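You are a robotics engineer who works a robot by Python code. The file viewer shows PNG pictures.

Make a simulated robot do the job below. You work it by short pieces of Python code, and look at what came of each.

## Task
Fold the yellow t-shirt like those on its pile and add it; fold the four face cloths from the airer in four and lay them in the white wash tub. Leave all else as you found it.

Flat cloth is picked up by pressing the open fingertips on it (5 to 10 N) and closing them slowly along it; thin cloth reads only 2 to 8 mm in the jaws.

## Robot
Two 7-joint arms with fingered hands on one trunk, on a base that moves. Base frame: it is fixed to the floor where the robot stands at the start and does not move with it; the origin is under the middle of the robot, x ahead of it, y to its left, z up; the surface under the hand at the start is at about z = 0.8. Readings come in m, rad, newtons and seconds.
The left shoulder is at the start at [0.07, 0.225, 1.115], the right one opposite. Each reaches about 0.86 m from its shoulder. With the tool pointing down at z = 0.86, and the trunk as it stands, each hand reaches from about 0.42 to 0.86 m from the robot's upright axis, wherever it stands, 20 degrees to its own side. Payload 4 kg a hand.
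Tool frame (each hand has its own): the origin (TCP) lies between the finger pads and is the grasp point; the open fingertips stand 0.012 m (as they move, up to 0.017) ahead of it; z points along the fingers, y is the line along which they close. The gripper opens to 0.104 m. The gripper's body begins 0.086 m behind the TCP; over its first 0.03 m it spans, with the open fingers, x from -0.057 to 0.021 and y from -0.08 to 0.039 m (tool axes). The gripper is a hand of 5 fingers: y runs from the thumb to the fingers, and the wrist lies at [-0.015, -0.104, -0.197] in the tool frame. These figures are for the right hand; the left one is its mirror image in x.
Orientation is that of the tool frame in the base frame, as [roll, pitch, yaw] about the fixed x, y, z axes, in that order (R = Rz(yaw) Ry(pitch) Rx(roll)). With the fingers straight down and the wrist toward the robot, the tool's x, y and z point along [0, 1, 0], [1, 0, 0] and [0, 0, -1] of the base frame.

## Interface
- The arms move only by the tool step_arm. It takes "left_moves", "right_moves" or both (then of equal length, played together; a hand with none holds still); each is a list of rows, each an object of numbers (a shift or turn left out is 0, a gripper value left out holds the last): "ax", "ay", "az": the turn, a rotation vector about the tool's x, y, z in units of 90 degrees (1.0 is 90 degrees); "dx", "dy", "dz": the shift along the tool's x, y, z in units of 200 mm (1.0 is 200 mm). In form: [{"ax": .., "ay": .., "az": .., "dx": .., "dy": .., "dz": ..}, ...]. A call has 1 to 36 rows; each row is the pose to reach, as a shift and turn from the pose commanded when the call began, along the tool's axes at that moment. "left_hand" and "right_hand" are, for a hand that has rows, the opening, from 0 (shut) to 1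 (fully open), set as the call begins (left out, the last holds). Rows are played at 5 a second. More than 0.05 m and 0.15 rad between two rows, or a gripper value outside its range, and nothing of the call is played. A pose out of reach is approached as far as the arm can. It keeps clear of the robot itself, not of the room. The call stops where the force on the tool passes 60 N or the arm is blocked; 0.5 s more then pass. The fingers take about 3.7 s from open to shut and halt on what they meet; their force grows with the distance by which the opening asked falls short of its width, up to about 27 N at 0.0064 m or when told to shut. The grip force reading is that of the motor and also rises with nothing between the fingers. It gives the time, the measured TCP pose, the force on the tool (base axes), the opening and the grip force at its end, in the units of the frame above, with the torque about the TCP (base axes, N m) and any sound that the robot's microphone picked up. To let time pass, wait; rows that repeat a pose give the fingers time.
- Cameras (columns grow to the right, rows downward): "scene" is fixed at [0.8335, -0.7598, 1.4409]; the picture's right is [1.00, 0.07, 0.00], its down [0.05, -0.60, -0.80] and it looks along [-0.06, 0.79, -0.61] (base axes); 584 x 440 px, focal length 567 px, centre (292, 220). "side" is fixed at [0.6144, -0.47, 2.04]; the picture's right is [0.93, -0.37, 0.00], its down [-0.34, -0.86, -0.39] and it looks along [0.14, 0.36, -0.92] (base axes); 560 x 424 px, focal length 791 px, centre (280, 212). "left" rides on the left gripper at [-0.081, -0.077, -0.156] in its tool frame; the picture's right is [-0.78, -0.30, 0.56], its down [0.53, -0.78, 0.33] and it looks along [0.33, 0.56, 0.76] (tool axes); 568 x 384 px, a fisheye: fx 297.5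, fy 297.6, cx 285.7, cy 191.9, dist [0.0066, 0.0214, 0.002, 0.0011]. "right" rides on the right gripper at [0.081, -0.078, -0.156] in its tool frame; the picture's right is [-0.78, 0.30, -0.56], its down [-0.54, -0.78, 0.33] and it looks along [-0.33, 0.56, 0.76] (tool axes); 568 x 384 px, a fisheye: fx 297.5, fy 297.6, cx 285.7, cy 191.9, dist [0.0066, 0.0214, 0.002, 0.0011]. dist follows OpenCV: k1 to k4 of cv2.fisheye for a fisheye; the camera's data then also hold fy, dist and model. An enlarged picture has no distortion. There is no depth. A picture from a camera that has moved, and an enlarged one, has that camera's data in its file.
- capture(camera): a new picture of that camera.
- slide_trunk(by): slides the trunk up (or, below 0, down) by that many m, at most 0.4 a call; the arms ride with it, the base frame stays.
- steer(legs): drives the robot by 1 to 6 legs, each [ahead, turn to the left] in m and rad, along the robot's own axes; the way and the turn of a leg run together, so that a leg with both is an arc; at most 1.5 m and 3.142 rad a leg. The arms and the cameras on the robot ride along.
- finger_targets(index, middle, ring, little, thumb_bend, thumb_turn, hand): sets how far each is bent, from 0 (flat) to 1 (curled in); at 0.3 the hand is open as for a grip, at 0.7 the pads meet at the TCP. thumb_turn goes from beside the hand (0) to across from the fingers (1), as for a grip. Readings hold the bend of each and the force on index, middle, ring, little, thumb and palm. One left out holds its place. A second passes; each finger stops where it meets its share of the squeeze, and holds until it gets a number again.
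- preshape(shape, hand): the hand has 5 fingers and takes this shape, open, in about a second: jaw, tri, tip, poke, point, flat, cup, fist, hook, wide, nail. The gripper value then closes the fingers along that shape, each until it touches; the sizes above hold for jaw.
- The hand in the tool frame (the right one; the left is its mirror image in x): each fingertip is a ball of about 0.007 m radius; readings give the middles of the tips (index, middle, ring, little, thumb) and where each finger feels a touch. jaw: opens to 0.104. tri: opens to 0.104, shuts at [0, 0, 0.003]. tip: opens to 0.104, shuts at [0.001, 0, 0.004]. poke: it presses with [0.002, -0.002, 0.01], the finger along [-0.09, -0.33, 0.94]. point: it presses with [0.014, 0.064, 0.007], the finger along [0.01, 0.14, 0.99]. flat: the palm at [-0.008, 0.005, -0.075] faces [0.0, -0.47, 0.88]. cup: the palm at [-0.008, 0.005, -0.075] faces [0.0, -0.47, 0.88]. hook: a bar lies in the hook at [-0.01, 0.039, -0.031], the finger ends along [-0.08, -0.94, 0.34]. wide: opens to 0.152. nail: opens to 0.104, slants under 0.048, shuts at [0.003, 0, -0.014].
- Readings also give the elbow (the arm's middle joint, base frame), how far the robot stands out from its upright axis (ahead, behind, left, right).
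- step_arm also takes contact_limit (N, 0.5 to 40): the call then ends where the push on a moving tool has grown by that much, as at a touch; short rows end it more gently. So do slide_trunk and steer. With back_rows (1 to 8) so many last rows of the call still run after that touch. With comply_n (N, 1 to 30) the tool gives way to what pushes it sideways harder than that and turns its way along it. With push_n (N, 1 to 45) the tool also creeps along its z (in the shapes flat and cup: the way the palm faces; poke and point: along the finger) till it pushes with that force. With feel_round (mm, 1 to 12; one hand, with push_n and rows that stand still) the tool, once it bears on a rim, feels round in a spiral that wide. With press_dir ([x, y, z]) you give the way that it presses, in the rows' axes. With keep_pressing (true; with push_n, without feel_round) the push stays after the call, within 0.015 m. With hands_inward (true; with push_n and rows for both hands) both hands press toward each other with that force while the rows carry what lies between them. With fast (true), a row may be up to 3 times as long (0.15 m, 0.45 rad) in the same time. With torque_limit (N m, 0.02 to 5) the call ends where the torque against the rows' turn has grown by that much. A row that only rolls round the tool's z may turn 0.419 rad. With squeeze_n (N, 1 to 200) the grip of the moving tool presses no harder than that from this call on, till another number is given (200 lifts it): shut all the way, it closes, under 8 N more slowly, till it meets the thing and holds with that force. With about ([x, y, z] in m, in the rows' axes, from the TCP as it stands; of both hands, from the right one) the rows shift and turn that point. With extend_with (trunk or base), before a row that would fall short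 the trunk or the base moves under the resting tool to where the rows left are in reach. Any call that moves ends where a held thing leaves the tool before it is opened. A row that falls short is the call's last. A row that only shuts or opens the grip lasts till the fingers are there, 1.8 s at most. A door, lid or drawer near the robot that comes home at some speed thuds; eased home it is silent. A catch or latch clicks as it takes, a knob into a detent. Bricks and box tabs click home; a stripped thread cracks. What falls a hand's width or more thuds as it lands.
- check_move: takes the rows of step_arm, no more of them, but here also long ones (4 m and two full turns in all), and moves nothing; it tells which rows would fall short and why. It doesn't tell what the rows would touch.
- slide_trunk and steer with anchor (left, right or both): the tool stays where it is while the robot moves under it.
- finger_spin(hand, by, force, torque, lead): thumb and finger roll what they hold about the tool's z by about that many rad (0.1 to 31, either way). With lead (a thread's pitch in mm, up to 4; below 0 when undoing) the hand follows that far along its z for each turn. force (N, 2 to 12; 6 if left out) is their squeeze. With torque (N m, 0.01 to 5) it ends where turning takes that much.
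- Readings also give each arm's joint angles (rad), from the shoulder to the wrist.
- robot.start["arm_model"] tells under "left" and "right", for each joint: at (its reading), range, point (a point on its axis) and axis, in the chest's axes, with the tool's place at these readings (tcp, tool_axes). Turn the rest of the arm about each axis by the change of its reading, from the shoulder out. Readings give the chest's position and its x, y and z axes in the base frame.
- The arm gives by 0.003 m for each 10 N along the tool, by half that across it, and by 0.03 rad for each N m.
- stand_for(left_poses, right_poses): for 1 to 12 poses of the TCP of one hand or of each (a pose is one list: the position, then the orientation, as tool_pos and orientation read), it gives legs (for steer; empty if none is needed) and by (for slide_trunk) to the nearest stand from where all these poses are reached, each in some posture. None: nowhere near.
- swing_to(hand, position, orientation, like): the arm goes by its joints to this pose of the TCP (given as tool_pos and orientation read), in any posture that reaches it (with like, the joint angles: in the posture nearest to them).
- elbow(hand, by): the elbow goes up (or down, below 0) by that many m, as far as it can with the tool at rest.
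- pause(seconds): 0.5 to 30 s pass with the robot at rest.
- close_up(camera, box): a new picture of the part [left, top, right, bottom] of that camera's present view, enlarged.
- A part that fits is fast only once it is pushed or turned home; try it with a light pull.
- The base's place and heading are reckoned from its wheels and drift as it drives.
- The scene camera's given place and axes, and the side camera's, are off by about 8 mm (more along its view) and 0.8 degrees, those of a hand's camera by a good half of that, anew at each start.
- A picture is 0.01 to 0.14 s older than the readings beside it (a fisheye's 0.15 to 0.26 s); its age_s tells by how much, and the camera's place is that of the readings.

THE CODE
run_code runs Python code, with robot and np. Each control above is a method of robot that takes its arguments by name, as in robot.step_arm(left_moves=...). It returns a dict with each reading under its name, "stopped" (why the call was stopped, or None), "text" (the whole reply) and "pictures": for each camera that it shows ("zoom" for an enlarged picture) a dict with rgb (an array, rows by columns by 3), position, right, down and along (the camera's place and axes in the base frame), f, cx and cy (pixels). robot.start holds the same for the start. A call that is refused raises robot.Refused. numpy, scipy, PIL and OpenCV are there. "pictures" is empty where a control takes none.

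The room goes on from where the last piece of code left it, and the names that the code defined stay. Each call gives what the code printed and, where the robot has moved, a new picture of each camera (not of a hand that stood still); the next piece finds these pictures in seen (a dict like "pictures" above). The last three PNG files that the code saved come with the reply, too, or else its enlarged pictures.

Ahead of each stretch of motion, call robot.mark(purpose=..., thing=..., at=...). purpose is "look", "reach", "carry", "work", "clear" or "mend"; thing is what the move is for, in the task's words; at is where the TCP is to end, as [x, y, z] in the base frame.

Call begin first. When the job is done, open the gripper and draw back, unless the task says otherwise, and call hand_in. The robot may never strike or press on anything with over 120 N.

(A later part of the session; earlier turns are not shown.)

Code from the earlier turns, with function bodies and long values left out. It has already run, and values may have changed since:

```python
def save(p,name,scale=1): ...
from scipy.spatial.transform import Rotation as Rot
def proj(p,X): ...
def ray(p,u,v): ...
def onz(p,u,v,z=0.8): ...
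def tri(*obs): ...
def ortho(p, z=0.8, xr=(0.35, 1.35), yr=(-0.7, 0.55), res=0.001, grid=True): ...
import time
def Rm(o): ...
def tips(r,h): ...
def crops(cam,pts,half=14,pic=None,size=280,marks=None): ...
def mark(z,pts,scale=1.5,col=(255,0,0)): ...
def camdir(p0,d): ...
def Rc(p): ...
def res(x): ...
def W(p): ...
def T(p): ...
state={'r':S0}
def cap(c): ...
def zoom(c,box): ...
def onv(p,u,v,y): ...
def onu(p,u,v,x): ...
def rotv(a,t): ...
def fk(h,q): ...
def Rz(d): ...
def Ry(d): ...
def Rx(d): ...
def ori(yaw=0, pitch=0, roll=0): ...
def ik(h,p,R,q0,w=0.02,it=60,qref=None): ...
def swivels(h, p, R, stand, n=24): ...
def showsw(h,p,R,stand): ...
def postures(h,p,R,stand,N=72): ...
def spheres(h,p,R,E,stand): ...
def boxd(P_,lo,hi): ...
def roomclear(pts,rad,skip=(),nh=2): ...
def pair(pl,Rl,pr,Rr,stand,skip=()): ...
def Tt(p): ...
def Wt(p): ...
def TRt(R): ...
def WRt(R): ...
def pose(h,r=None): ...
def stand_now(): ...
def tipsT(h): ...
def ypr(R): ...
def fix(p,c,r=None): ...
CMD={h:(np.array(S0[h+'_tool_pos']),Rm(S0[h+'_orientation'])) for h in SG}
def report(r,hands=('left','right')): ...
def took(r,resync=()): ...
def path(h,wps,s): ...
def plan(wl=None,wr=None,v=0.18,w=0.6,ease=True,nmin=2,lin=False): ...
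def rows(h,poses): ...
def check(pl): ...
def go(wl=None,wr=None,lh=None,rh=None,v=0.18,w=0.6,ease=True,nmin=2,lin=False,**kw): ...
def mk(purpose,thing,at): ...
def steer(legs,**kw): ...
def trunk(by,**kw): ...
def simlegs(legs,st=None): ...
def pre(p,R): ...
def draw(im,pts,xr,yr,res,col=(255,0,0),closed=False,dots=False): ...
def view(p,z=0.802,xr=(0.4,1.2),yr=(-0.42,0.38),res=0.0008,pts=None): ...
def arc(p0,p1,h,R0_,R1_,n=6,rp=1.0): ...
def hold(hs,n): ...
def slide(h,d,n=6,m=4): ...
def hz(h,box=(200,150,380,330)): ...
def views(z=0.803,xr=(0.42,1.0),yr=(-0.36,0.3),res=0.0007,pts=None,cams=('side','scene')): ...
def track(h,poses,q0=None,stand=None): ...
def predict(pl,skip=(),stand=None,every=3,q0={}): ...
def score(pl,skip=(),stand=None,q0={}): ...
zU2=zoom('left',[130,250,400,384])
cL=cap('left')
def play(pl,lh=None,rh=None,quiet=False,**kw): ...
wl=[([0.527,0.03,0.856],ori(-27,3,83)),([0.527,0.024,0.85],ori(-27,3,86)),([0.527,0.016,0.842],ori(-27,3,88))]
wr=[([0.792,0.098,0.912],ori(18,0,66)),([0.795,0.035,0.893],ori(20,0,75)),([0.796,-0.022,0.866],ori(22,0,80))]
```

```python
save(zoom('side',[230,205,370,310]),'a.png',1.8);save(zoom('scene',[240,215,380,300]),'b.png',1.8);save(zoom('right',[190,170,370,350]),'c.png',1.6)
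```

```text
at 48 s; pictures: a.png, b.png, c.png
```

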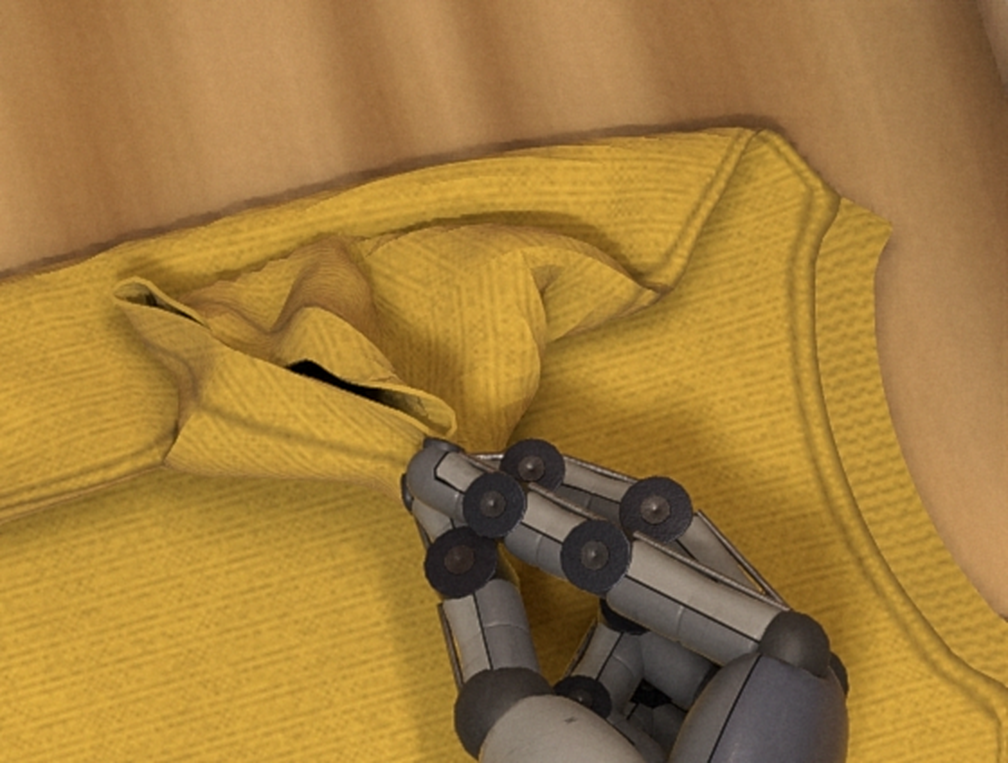

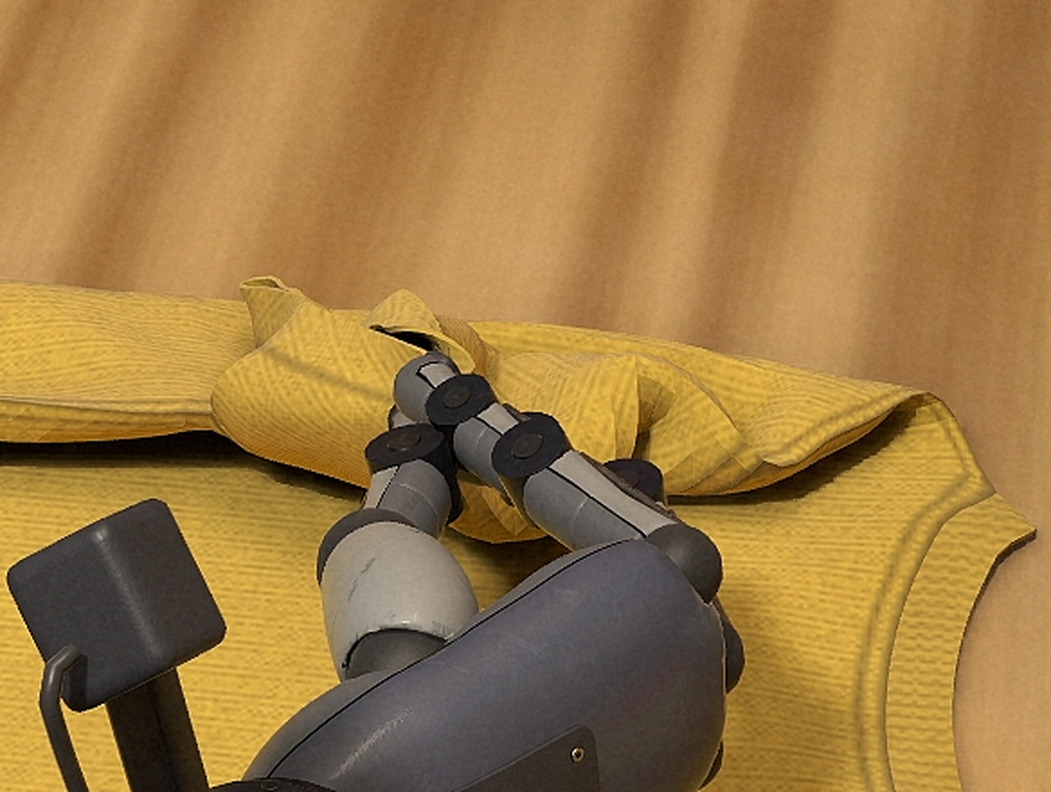

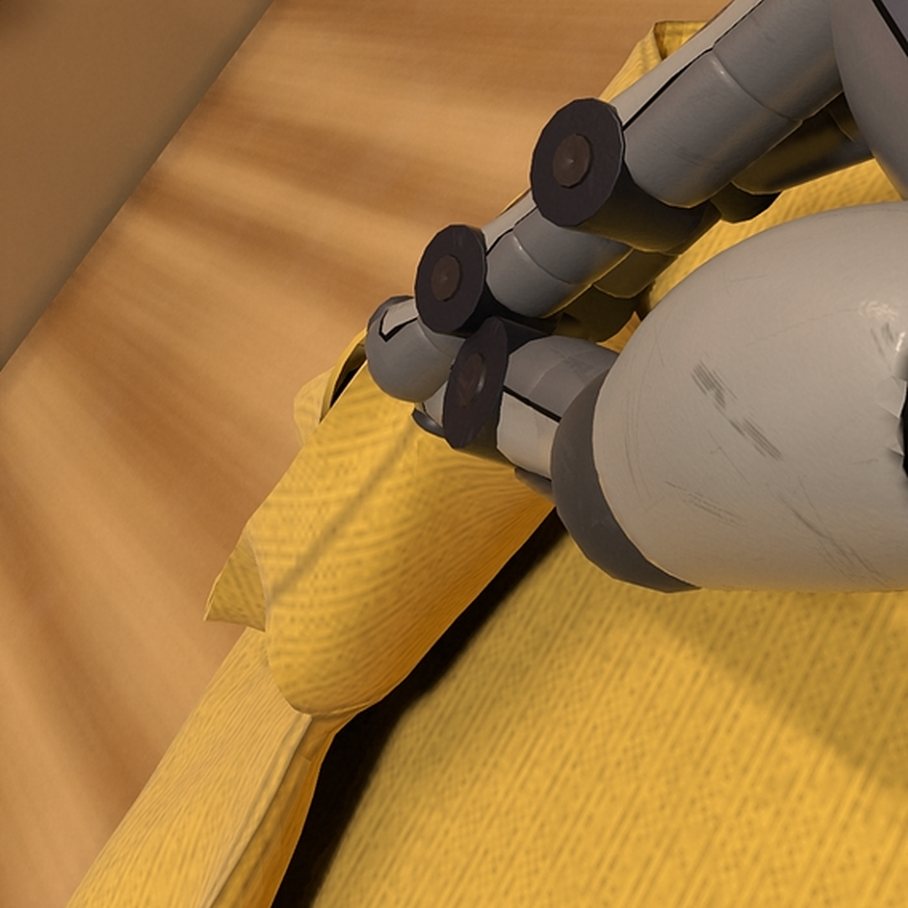

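```python
wr=[([0.795,-0.062,0.866],ori(22,0,84))]
print(score(plan(None,wr,v=0.06)))
r=go(None,wr,v=0.06,w=0.4)
save(view(cap('side'),0.808,(0.42,1.0),(-0.3,0.2),0.0006),'a.png');save(zoom('scene',[240,215,380,300]),'b.png',1.6)
```

```text
{'right': ((0.016, 'counter9'), 'err 0.000', 'dq 0.05', 'lim 0.40', array([ 0.61, -0.45,  1.07]), array([ 0.87,  1.  , -1.59,  1.25, -2.46, -0.72, -1.13]))}
t 48.8 stopped: None stand [ 0.163 -0.147 31.247  1.2  ]
  right [ 0.7951 -0.0625  0.8655] ypr [22.2 -0.  84.2] F [1.  0.9 0.6] w 0.0 gf 26.8 ff [0.0, 0.0, 0.0, 0.0, 0.0, 0.0] elbow [ 0.606 -0.452  1.073] q [ 0.87  0.99 -1.59  1.24 -2.46 -0.73 -1.12]
  extra {"right joints allow a turn about the tool's z of": [1.222, -0.873]}
at 49 s; pictures: scene, right, side, a.png, b.png
```

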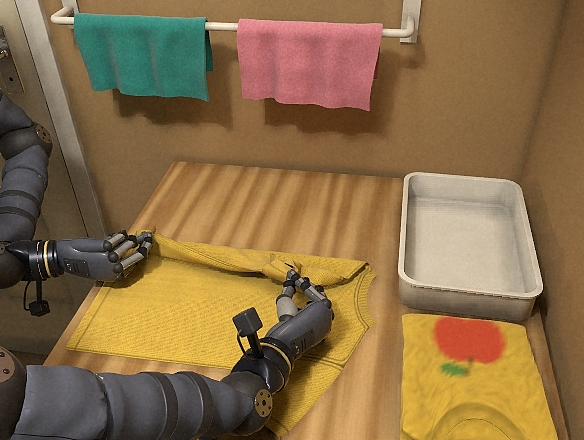

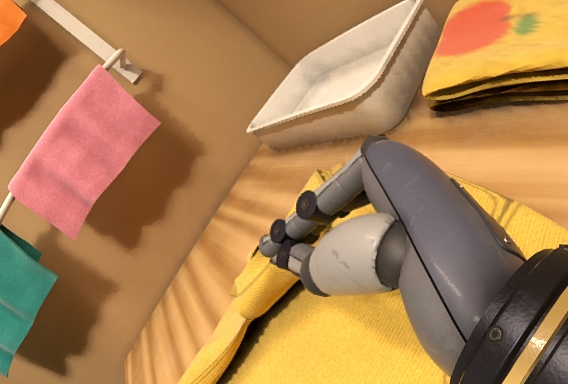

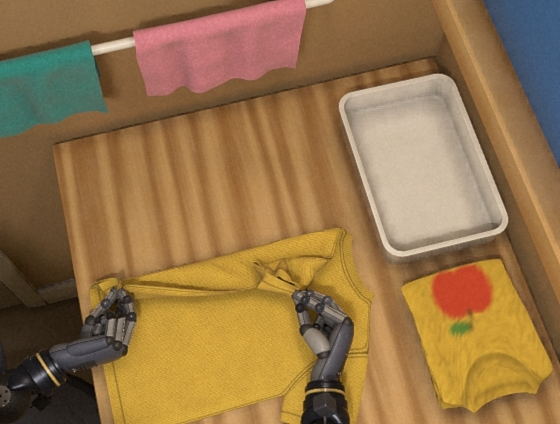

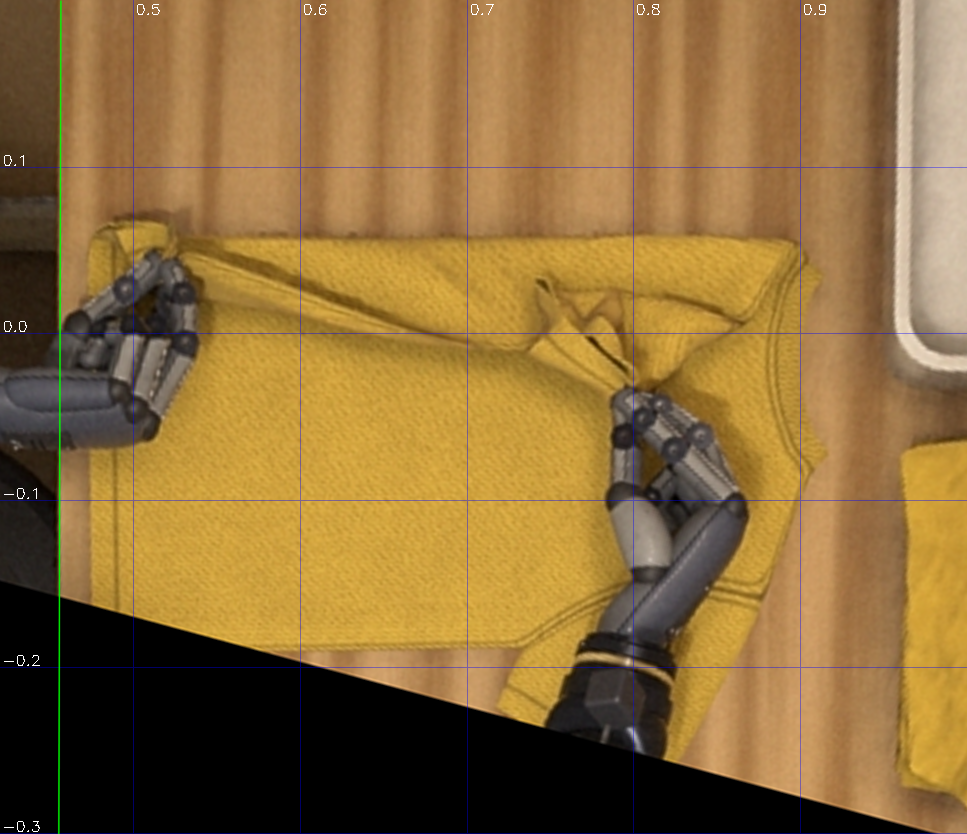

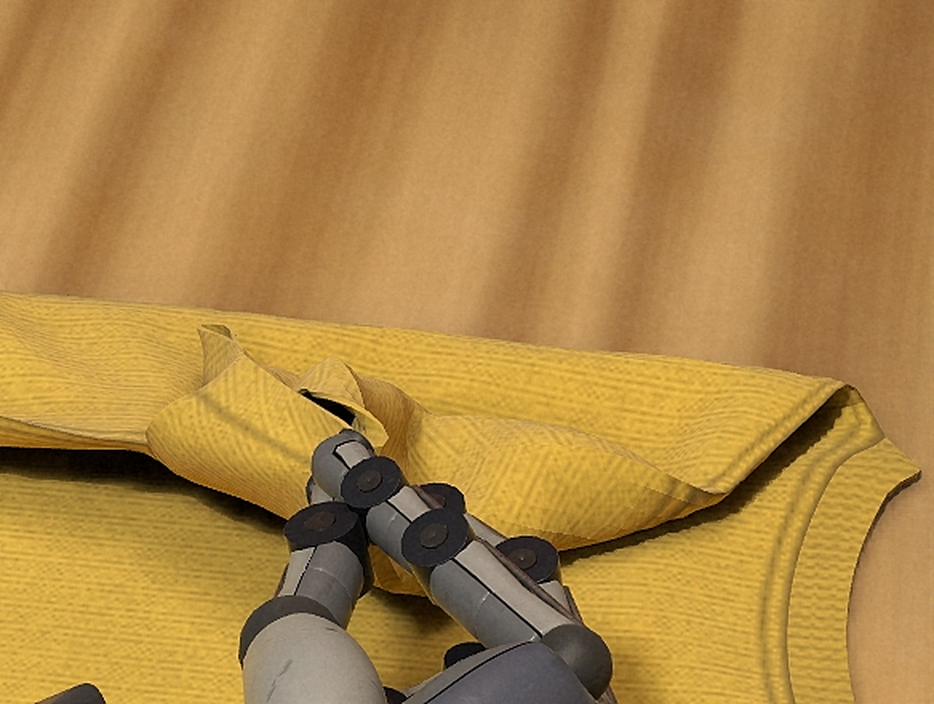

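```python
mk('clear','yellow t-shirt',[0.795,-0.055,0.866])
r=play({'left':slide('left',[0,-0.008,0],4,4),'right':slide('right',[0,0.007,0],4,4)},lh=0.38,rh=0.38)
time.sleep(1.0)
save(view(cap('side'),0.808,(0.42,1.0),(-0.3,0.2),0.0006),'a.png');save(zoom('scene',[90,190,390,340]),'b.png',2)
```

```text
t 50.6 stopped: None stand [ 0.163 -0.147 31.247  1.2  ]
  left [0.5277 0.0087 0.8419] ypr [-34.8  -4.8  87.6] F [1.3 1.8 5.1] w 0.0396 gf 0.1 ff [0.0, 0.1, 0.0, 0.0, 0.0, 0.1] elbow [0.226 0.177 0.907] q [ 0.49  0.12 -1.78  1.71 -1.08 -1.62  0.1 ]
  right [ 0.7956 -0.0551  0.8658] ypr [22.2 -0.  84.2] F [ 1.4 -0.7  0.9] w 0.041 gf 0.0 ff [0.0, 0.0, 0.0, 0.0, 0.1, 0.1] elbow [ 0.607 -0.448  1.071] q [ 0.87  0.98 -1.59  1.24 -2.46 -0.72 -1.12]
  extra {'left_mean force': [1.55, 1.65, 5.17], 'right_mean force': [1.05, -1.08, 0.71], "left joints allow a turn about the tool's z of": [1.396, -1.047], "right joints allow a turn about the tool's z of": [1.222, -0.873]}
at 51 s; pictures: scene, right, left, side, a.png, b.png
```

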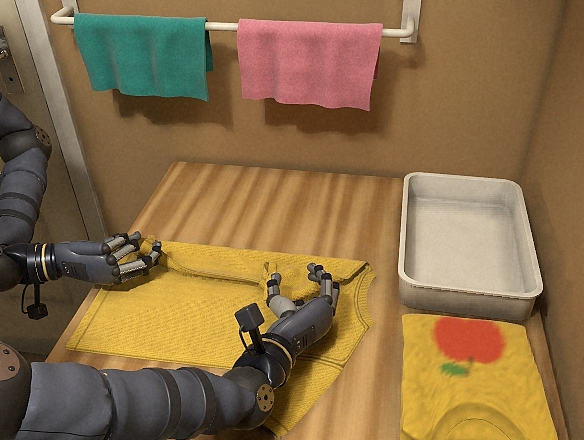

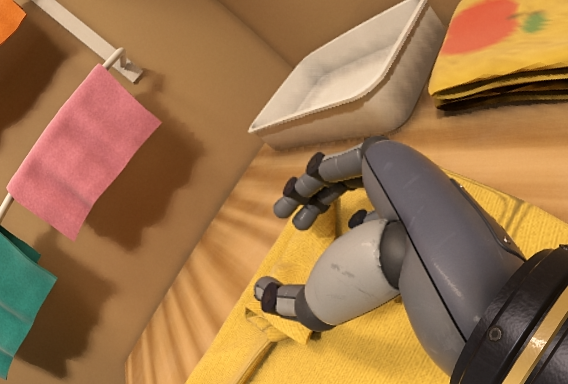

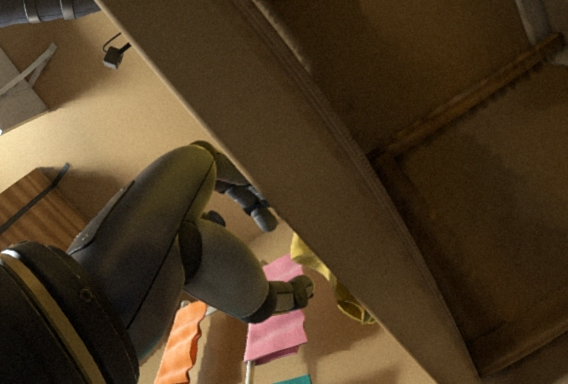

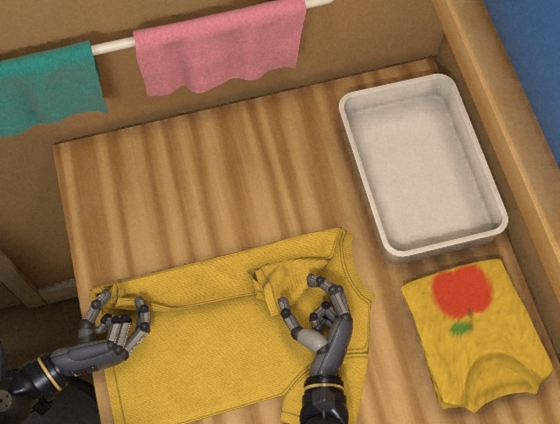

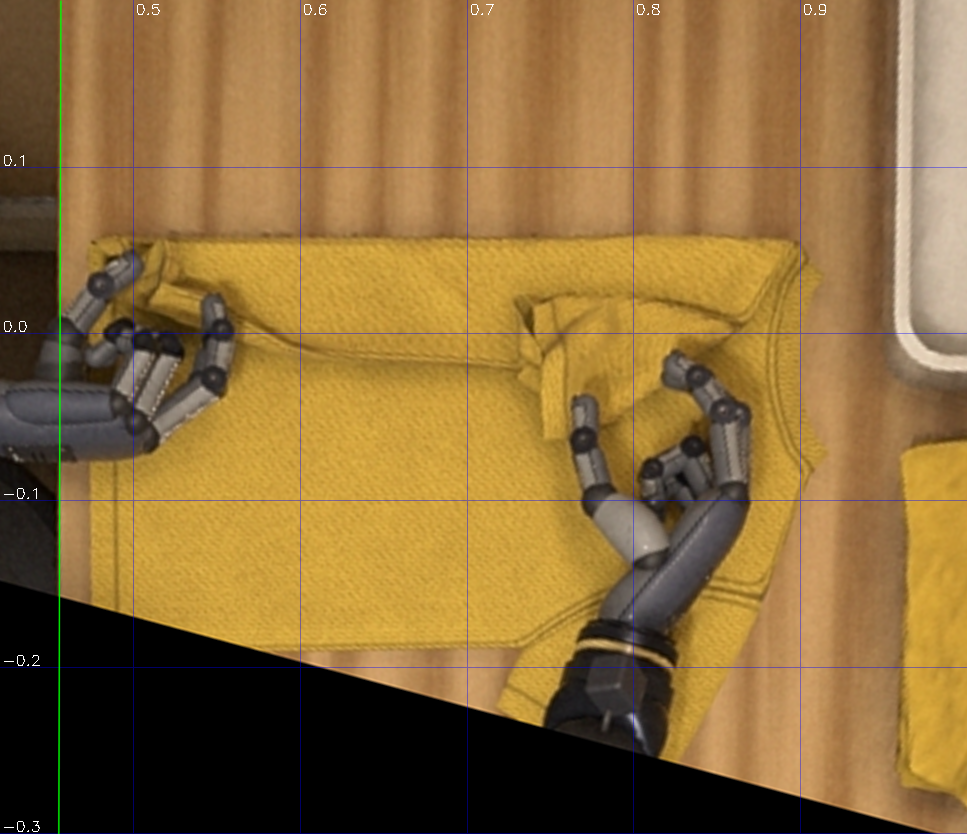

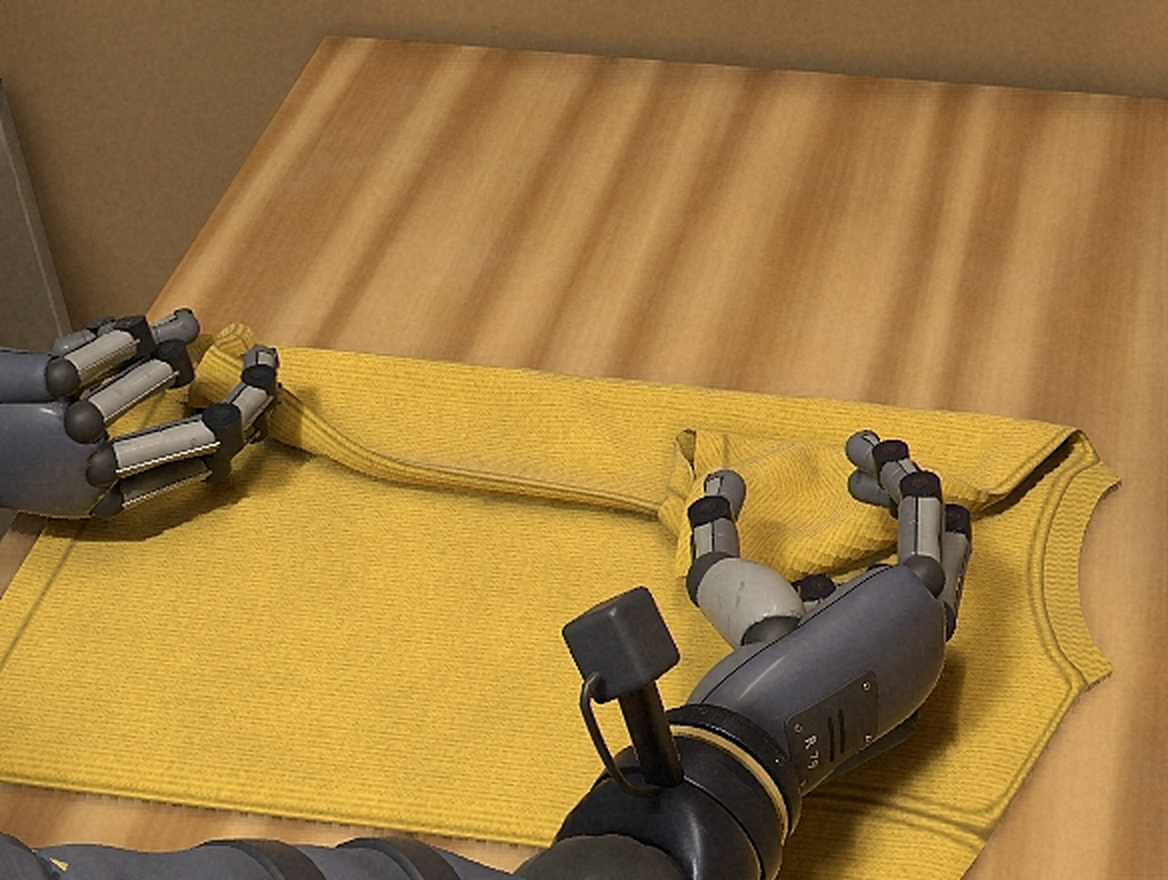

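```python
wl=[([0.52,-0.01,0.885],ori(-22,0,62)),([0.51,-0.07,0.90],ori(-5,0,5))]
wr=[([0.79,-0.09,0.905],ori(24,0,58)),([0.78,-0.15,0.91],ori(35,0,5))]
pl=plan(wl,wr,v=0.15,w=0.65);print(score(pl));check(pl)
mk('clear','yellow t-shirt',wr[-1][0])
r=play(pl)
save(view(cap('side'),0.808,(0.42,1.0),(-0.3,0.2),0.0006),'a.png')
```

```text
{'left': ((0.022, 'table15'), 'err 0.000', 'dq 0.09', 'lim 0.20', array([0.2 , 0.04, 0.89]), array([ 0.17, -0.2 , -0.99,  2.12, -0.27, -1.79,  0.22])), 'right': ((0.022, 'counter9'), 'err 0.008', 'dq 1.37', 'lim 0.06', array([ 0.61, -0.49,  1.25]), array([ 2.04,  1.17, -2.47,  1.96, -2.15,  0.58, -2.06]))}
14 rows: right hand would fall short: row 8, 9, 10, 11, 12, 13, 14 (row 8: joint 3, 5 at its end (1 is at the shoulder); short by 0.005 m and 0.07 rad; another posture of the arm reaches the last pose; with extend_with the robot looks for a place from which the rows are in reach)
left fingertips at the last pose, as now bent (base frame): [[0.523, -0.139, 0.899], [0.527, -0.122, 0.9], [0.496, -0.105, 0.962], [0.497, -0.094, 0.969], [0.471, -0.121, 0.901]]
right fingertips at the last pose, as now bent (base frame): [[0.779, -0.215, 0.907], [0.787, -0.23, 0.906], [0.767, -0.265, 0.963], [0.772, -0.276, 0.968], [0.734, -0.249, 0.907]]
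t 52.8 stopped: None stand [ 0.163 -0.147 31.242  1.2  ]
  left [ 0.5149 -0.0314  0.8979] ypr [-13.6   2.6  39.2] F [2.  2.5 0.9] w 0.0396 gf 0.1 ff [0.0, 0.0, 0.1, 0.0, 0.0, 0.0] elbow [0.244 0.122 0.902] q [ 0.42 -0.05 -1.36  2.06 -0.5  -1.85  0.14]
  right [ 0.7869 -0.1113  0.9065] ypr [29.1  2.  40.7] F [-0.4  1.7 -0.8] w 0.041 gf 0.1 ff [0.0, 0.0, 0.1, 0.0, 0.1, 0.0] elbow [ 0.613 -0.485  1.233] q [ 1.92  1.16 -2.55  1.73 -2.88 -0.13 -0.93]
  extra {'right hand out of reach, approached as far as the arm can': 'row 8 (row 8: joint 3, 5 at its end (1 is at the shoulder); short by 0.005 m and 0.07 rad)', "left joints allow a turn about the tool's z of": [2.618, -0.349], "right joints allow a turn about the tool's z of": [0.0, -2.269]}
at 53 s; pictures: scene, right, left, side, a.png
```

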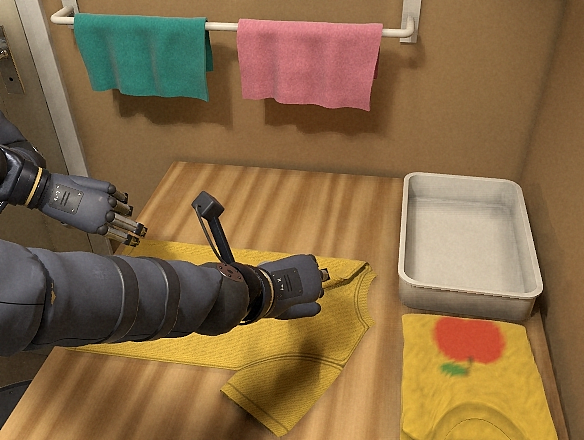

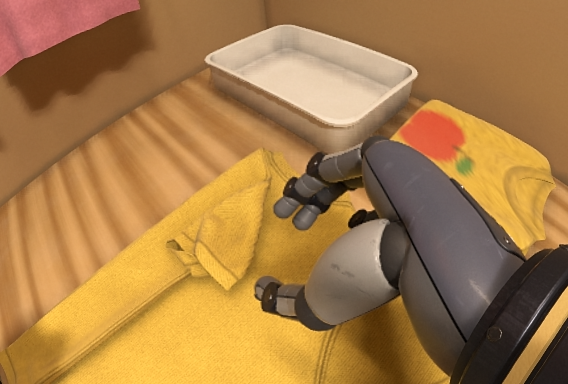

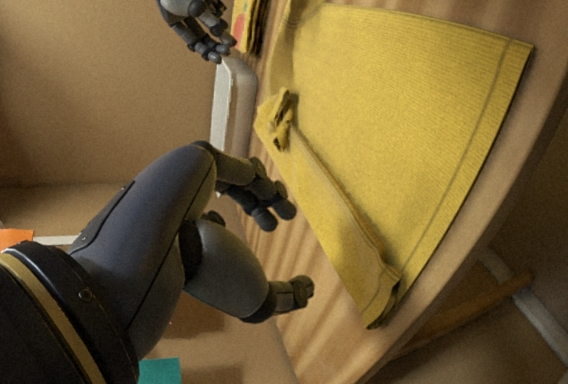

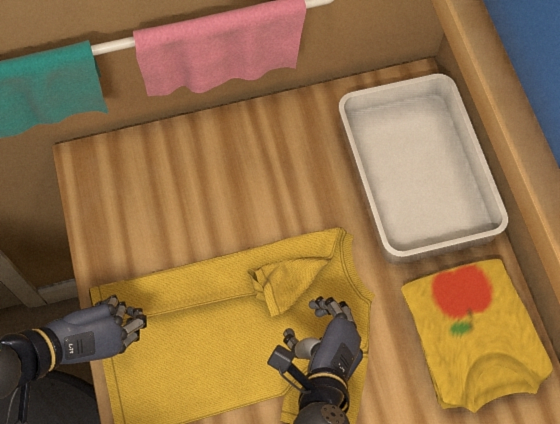

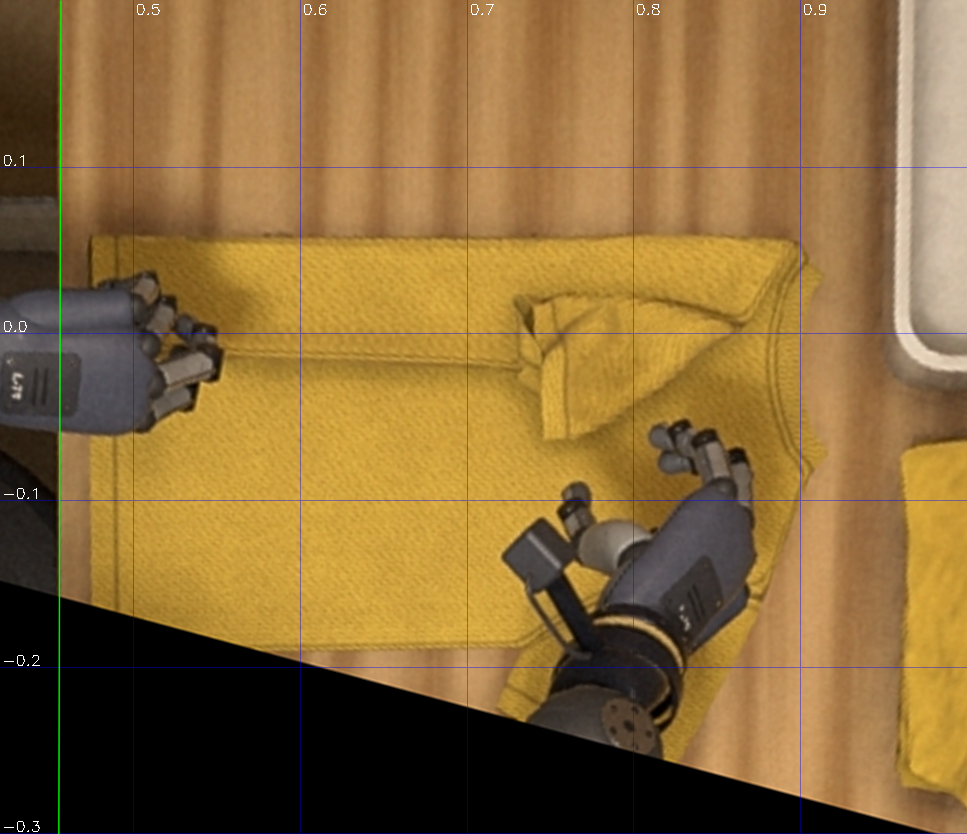

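```python
save(zoom('right',[150,150,290,300]),'a.png',1.7);save(zoom('left',[240,70,330,170]),'b.png',1.5);save(zoom('side',[235,235,355,325]),'c.png',1.8)
```

```text
at 53 s; pictures: a.png, b.png, c.png
```

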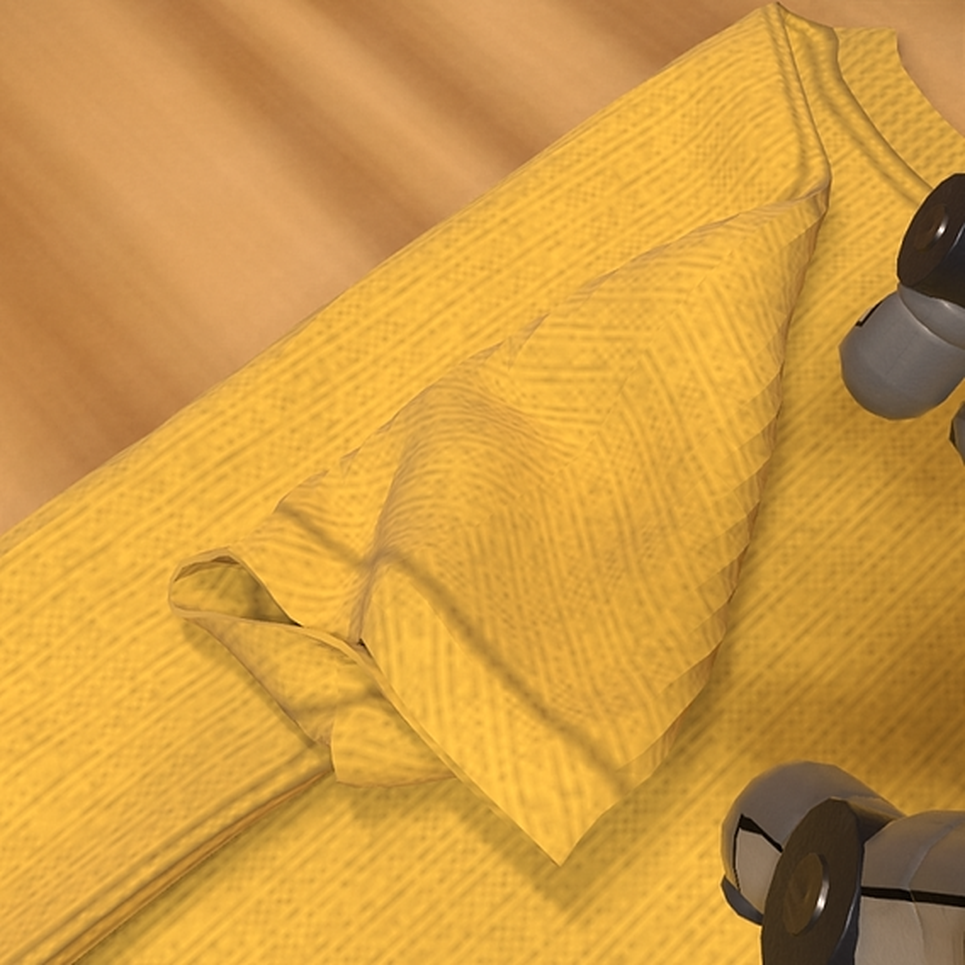

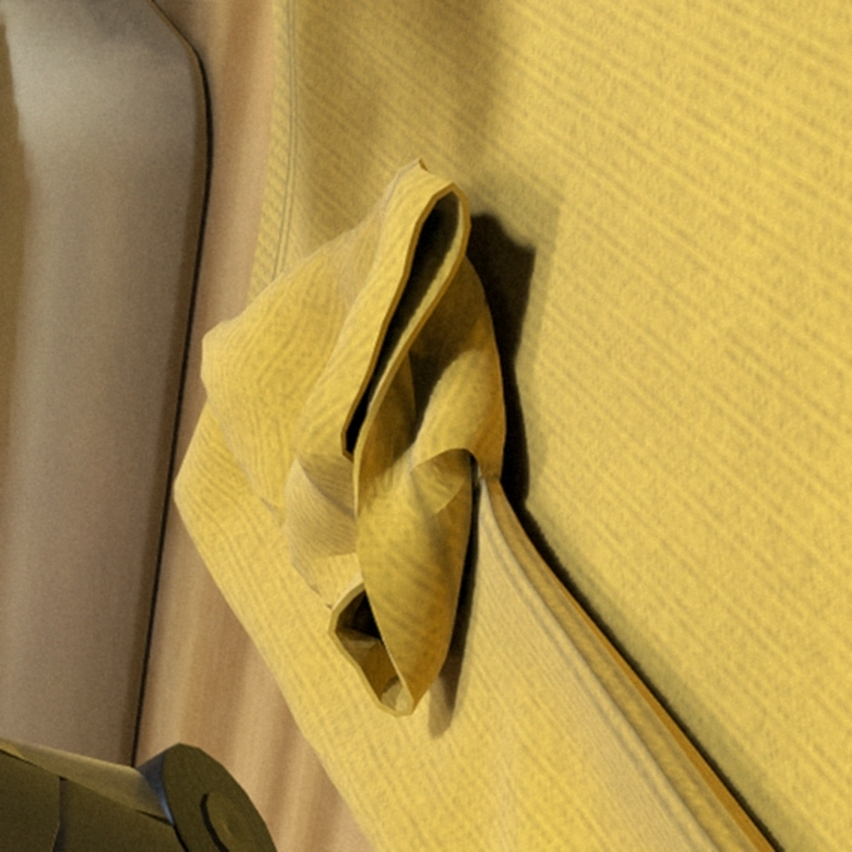

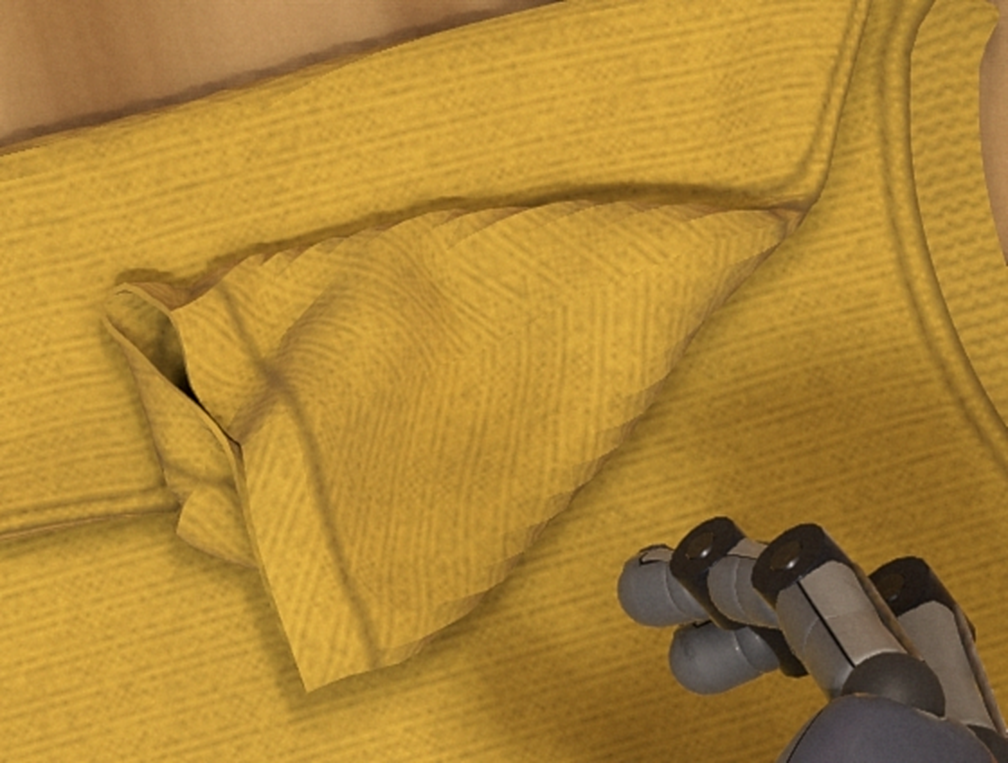

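```python
def lst(h,p,R,stand=None,N=24,near=None):
    stand=stand or stand_now();q,E,m=postures(h,p,R,stand,N)
    for a,b,c_ in zip(q,E,m):
        if near is None or np.abs(a-near)[4:].max()<2.2: print(' ',h,a.round(2),b.round(2),round(c_,2),roomclear(*spheres(h,p,R,b,stand)))
zr=zoom('right',[150,150,290,300]);zl=zoom('left',[240,70,330,170]);zs=zoom('side',[235,235,355,325])
print('tip',tri((zr,561/1.7,863/1.7),(zs,309/1.8,690/1.8),(zl,440/1.5,170/1.5)))
print('low corner',tri((zr,171/1.7,605/1.7),(zs,105/1.8,318/1.8),(zl,410/1.5,712/1.5)))
print('armpit',tri((zr,330/1.7,750/1.7),(zs,178/1.8,495/1.8),(zl,485/1.5,478/1.5)))
print('shoulder',tri((zr,828/1.7,190/1.7),(zs,808/1.8,208/1.8)))
for p,R in[([0.765,0.04,0.82],ori(88,-2)),([0.78,-0.25,0.813],ori(62)),([0.78,0.03,0.83],ori(112,-30))]:
    print(p);lst('right',p,R)
for p,R in[([0.50,-0.172,0.813],ori(-75)),([0.50,-0.06,0.825],ori(-75,40))]:
    print(p);lst('left',p,R)
```

```text
-1.61  0.6   2.76] [ 0.54 -0.55  1.12] 0.24 (0.054, 'counter13')
  right [ 0.02  1.18 -0.26  1.72 -1.75  0.8   2.72] [ 0.52 -0.55  1.07] 0.28 (0.043, 'scoop8')
  right [-0.04  0.99 -0.03  1.72 -1.87  1.    2.66] [ 0.49 -0.53  1.02] 0.34 (0.018, 'scoop8')
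  right [-0.03  0.8   0.14  1.72 -2.    1.19  2.58] [ 0.48 -0.5   0.97] 0.42 (0.012, 'scoop8')
  right [ 0.03  0.61  0.28  1.72 -2.14  1.36  2.48] [ 0.46 -0.46  0.93] 0.52 (0.001, 'counter7')
  right [ 0.1   0.43  0.42  1.72 -2.29  1.53  2.36] [ 0.46 -0.4   0.91] 0.48 (-0.012, 'counter7')
  right [ 0.2   0.26  0.57  1.72 -2.45  1.67  2.21] [ 0.46 -0.34  0.89] 0.34 (0.006, 'counter7')
  right [ 0.32  0.11  0.72  1.72 -2.65  1.78  2.04] [ 0.46 -0.28  0.89] 0.22 (0.039, 'table5')
  right [ 0.45 -0.03  0.9   1.72 -2.86  1.86  1.84] [ 0.48 -0.23  0.91] 0.0 (0.053, 'table5')
  right [ 0.99 -0.24  1.52  1.72  2.74  1.82  1.22] [ 0.54 -0.11  1.02] 0.12 (0.054, 'counter13')
  right [ 1.19 -0.22  1.74  1.72  2.54  1.73  1.03] [ 0.57 -0.1   1.07] 0.18 (0.054, 'counter13')
  right [ 1.38 -0.17  1.95  1.72  2.36  1.6   0.88] [ 0.59 -0.1   1.13] 0.23 (0.054, 'counter13')
  right [ 1.55 -0.08  2.15  1.72  2.2   1.44  0.74] [ 0.62 -0.12  1.18] 0.32 (0.054, 'counter13')
  right [1.7  0.04 2.34 1.72 2.06 1.27 0.63] [ 0.63 -0.16  1.23] 0.23 (0.054, 'counter13')
  right [1.82 0.18 2.5  1.72 1.93 1.08 0.54] [ 0.65 -0.2   1.26] 0.07 (0.054, 'counter13')
  right [-1.06  2.44 -0.21  1.72 -1.62 -0.48 -2.73] [ 0.65 -0.37  1.3 ] 0.09 (0.054, 'counter13')
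  right [-1.02  2.25 -0.06  1.72 -1.88 -0.28 -2.63] [ 0.63 -0.43  1.29] 0.13 (0.054, 'counter13')
  right [-1.04  2.06  0.13  1.72 -2.72 -0.12 -1.95] [ 0.61 -0.48  1.26] 0.11 (0.054, 'counter13')
  right [-1.06  2.44 -0.21  1.72  1.52  0.48  0.41] [ 0.65 -0.37  1.3 ] 0.09 (0.054, 'counter13')
  right [-1.02  2.25 -0.06  1.72  1.26  0.28  0.51] [ 0.63 -0.43  1.29] 0.13 (0.054, 'counter13')
  right [-1.04  2.06  0.13  1.72  0.42  0.12  1.2 ] [ 0.61 -0.48  1.26] 0.11 (0.054, 'counter13')
[0.78, 0.03, 0.83]
  right [ 1.63  0.23 -2.33  0.95  2.22 -0.95 -0.93] [ 0.65 -0.19  1.2 ] 0.24 (0.059, 'table15')
  right [ 1.53  0.3  -2.07  0.95  1.95 -1.06 -0.86] [ 0.66 -0.21  1.18] 0.5 (0.059, 'table15')
  right [ 1.42  0.34 -1.8   0.95  1.71 -1.18 -0.82] [ 0.66 -0.22  1.15] 0.75 (0.059, 'table15')
  right [ 1.29  0.35 -1.52  0.95  1.47 -1.3  -0.82] [ 0.65 -0.23  1.11] 0.71 (0.059, 'table15')
  right [ 1.17  0.33 -1.24  0.95  1.25 -1.42 -0.85] [ 0.64 -0.23  1.08] 0.59 (0.059, 'table15')
  right [ 1.06  0.28 -0.98  0.95  1.02 -1.53 -0.9 ] [ 0.62 -0.22  1.05] 0.47 (0.059, 'table15')
  right [ 0.97  0.2  -0.72  0.95  0.79 -1.63 -0.98] [ 0.61 -0.2   1.03] 0.38 (0.059, 'table15')
  right [ 0.91  0.11 -0.47  0.95  0.55 -1.71 -1.07] [ 0.58 -0.19  1.01] 0.3 (0.059, 'table15')
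  right [ 0.87 -0.   -0.24  0.95  0.3  -1.76 -1.19] [ 0.56 -0.16  1.  ] 0.25 (0.059, 'table15')
  right [ 0.85 -0.12 -0.    0.95  0.05 -1.78 -1.31] [ 0.54 -0.14  1.  ] 0.23 (0.059, 'table15')
  right [ 0.87 -0.23  0.23  0.95 -0.21 -1.77 -1.44] [ 0.52 -0.11  1.01] 0.17 (0.059, 'table15')
  right [ 0.91 -0.34  0.48  0.95 -0.46 -1.73 -1.55] [ 0.51 -0.08  1.02] 0.06 (0.059, 'table15')
  right [ 1.63  0.23 -2.33  0.95 -0.92  0.95  2.21] [ 0.65 -0.19  1.2 ] 0.24 (0.059, 'table15')
  right [ 1.53  0.3  -2.07  0.95 -1.19  1.06  2.28] [ 0.66 -0.21  1.18] 0.5 (0.059, 'table15')
  right [ 1.42  0.34 -1.8   0.95 -1.44  1.18  2.32] [ 0.66 -0.22  1.15] 0.68 (0.059, 'table15')
  right [ 1.29  0.35 -1.52  0.95 -1.67  1.3   2.32] [ 0.65 -0.23  1.11] 0.68 (0.059, 'table15')
  right [ 1.17  0.33 -1.24  0.95 -1.89  1.42  2.29] [ 0.64 -0.23  1.08] 0.59 (0.059, 'table15')
  right [ 1.06  0.28 -0.98  0.95 -2.12  1.53  2.24] [ 0.62 -0.22  1.05] 0.47 (0.059, 'table15')
  right [ 0.97  0.2  -0.72  0.95 -2.35  1.63  2.17] [ 0.61 -0.2   1.03] 0.38 (0.059, 'table15')
  right [ 0.91  0.11 -0.47  0.95 -2.59  1.71  2.07] [ 0.58 -0.19  1.01] 0.27 (0.059, 'table15')
  right [ 0.87 -0.   -0.24  0.95 -2.84  1.76  1.96] [ 0.56 -0.16  1.  ] 0.02 (0.059, 'table15')
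  right [ 0.91 -0.34  0.48  0.95  2.68  1.73  1.59] [ 0.51 -0.08  1.02] 0.06 (0.059, 'table15')
[0.5, -0.172, 0.813]
  left [ 0.04 -0.39 -0.75  1.71  0.31 -1.69 -1.01] [ 0.2  -0.02  0.9 ] 0.01 (0.058, 'table15')
  left [ 0.18 -0.26 -0.88  1.71  0.49 -1.61 -0.82] [0.22 0.03 0.89] 0.14 (0.058, 'table15')
  left [ 0.34 -0.15 -1.03  1.71  0.66 -1.5  -0.65] [0.24 0.09 0.9 ] 0.25 (0.058, 'table15')
  left [ 0.52 -0.06 -1.19  1.71  0.8  -1.36 -0.5 ] [0.27 0.14 0.92] 0.34 (0.058, 'table15')
  left [ 0.7  -0.01 -1.36  1.71  0.93 -1.21 -0.36] [0.3  0.17 0.95] 0.39 (0.037, 'rail5')
  left [ 0.89  0.02 -1.54  1.71  1.04 -1.04 -0.24] [0.33 0.2  0.99] 0.42 (0.005, 'rail5')
  left [ 1.08  0.   -1.72  1.71  1.14 -0.86 -0.12] [0.36 0.22 1.04] 0.41 (-0.009, 'rail5')
  left [ 1.27 -0.04 -1.9   1.71  1.22 -0.67 -0.01] [0.39 0.22 1.09] 0.36 (-0.008, 'rail5')
  left [ 1.44 -0.12 -2.06  1.71  1.29 -0.48  0.1 ] [0.41 0.2  1.15] 0.28 (0.008, 'rail5')
  left [ 1.61 -0.22 -2.21  1.71  1.32 -0.28  0.25] [0.42 0.17 1.2 ] 0.18 (0.049, 'rail25')
  left [ 1.76 -0.35 -2.35  1.71  1.11 -0.09  0.63] [0.43 0.13 1.24] 0.06 (0.058, 'table15')
  left [ 0.04 -0.39 -0.75  1.71 -2.83  1.69  2.13] [ 0.2  -0.02  0.9 ] 0.01 (0.058, 'table15')
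  left [ 0.18 -0.26 -0.88  1.71 -2.65  1.61  2.32] [0.22 0.03 0.89] 0.14 (0.058, 'table15')
  left [ 0.34 -0.15 -1.03  1.71 -2.49  1.5   2.49] [0.24 0.09 0.9 ] 0.25 (0.058, 'table15')
  left [ 0.52 -0.06 -1.19  1.71 -2.34  1.36  2.64] [0.27 0.14 0.92] 0.34 (0.058, 'table15')
  left [ 0.7  -0.01 -1.36  1.71 -2.21  1.21  2.78] [0.3  0.17 0.95] 0.22 (0.037, 'rail5')
  left [ 0.89  0.02 -1.54  1.71 -2.1   1.04  2.9 ] [0.33 0.2  0.99] 0.1 (0.005, 'rail5')
  left [ 1.61 -0.22 -2.21  1.71 -1.82  0.28 -2.89] [0.42 0.17 1.2 ] 0.11 (0.049, 'rail25')
  left [ 1.76 -0.35 -2.35  1.71 -2.03  0.09 -2.51] [0.43 0.13 1.24] 0.06 (0.058, 'table15')
[0.5, -0.06, 0.825]
  left [ 0.02 -0.39 -0.02  1.66  0.97 -1.88 -1.53] [ 0.19 -0.01  0.89] 0.01 (0.05, 'table14')
  left [ 0.04 -0.2  -0.2   1.66  1.17 -1.71 -1.43] [0.17 0.04 0.88] 0.2 (0.05, 'table14')
  left [ 0.09 -0.03 -0.38  1.66  1.34 -1.52 -1.37] [0.16 0.09 0.87] 0.38 (0.05, 'table14')
  left [ 0.18  0.14 -0.57  1.66  1.51 -1.32 -1.34] [0.15 0.15 0.88] 0.54 (0.05, 'table14')
  left [ 0.3   0.29 -0.78  1.66  1.68 -1.12 -1.35] [0.16 0.21 0.9 ] 0.69 (0.05, 'table14')
  left [ 0.45  0.4  -1.01  1.66  1.88 -0.93 -1.4 ] [0.17 0.25 0.93] 0.81 (0.017, 'handle4')
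  left [ 0.64  0.48 -1.28  1.66  2.12 -0.75 -1.51] [0.19 0.29 0.96] 0.74 (-0.024, 'handle4')
  left [ 0.85  0.51 -1.56  1.66  2.46 -0.6  -1.71] [0.22 0.32 1.  ] 0.41 (-0.046, 'rail7')
  left [ 1.25  0.41 -2.11  1.66 -2.84 -0.52 -2.46] [0.29 0.33 1.09] 0.02 (-0.055, 'rail5')
  left [ 1.41  0.3  -2.35  1.66 -2.4  -0.62 -2.78] [0.33 0.31 1.13] 0.22 (-0.055, 'rail5')
  left [ 1.53  0.15 -2.56  1.66 -2.08 -0.77 -2.97] [0.37 0.28 1.17] 0.0 (-0.05, 'rail6')
  left [ 0.02 -0.39 -0.02  1.66 -2.17  1.88  1.61] [ 0.19 -0.01  0.89] 0.01 (0.05, 'table14')
  left [ 0.04 -0.2  -0.2   1.66 -1.98  1.71  1.71] [0.17 0.04 0.88] 0.2 (0.05, 'table14')
  left [ 0.09 -0.03 -0.38  1.66 -1.8   1.52  1.77] [0.16 0.09 0.87] 0.38 (0.05, 'table14')
  left [ 0.18  0.14 -0.57  1.66 -1.63  1.32  1.8 ] [0.15 0.15 0.88] 0.54 (0.05, 'table14')
  left [ 0.3   0.29 -0.78  1.66 -1.46  1.12  1.79] [0.16 0.21 0.9 ] 0.69 (0.05, 'table14')
  left [ 0.45  0.4  -1.01  1.66 -1.27  0.93  1.75] [0.17 0.25 0.93] 0.81 (0.017, 'handle4')
  left [ 0.64  0.48 -1.28  1.66 -1.02  0.75  1.64] [0.19 0.29 0.96] 0.86 (-0.024, 'handle4')
  left [ 0.85  0.51 -1.56  1.66 -0.68  0.6   1.43] [0.22 0.32 1.  ] 0.86 (-0.046, 'rail7')
  left [ 1.06  0.49 -1.85  1.66 -0.22  0.51  1.09] [0.26 0.33 1.05] 0.72 (-0.05, 'rail6')
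  left [ 1.25  0.41 -2.11  1.66  0.3   0.52  0.68] [0.29 0.33 1.09] 0.45 (-0.055, 'rail5')
  left [ 1.41  0.3  -2.35  1.66  0.74  0.62  0.36] [0.33 0.31 1.13] 0.22 (-0.055, 'rail5')
  left [ 1.53  0.15 -2.56  1.66  1.06  0.77  0.17] [0.37 0.28 1.17] 0.0 (-0.05, 'rail6')
at 53 s; pictures: 139_zoom.png, 140_zoom.png, 141_zoom.png
```

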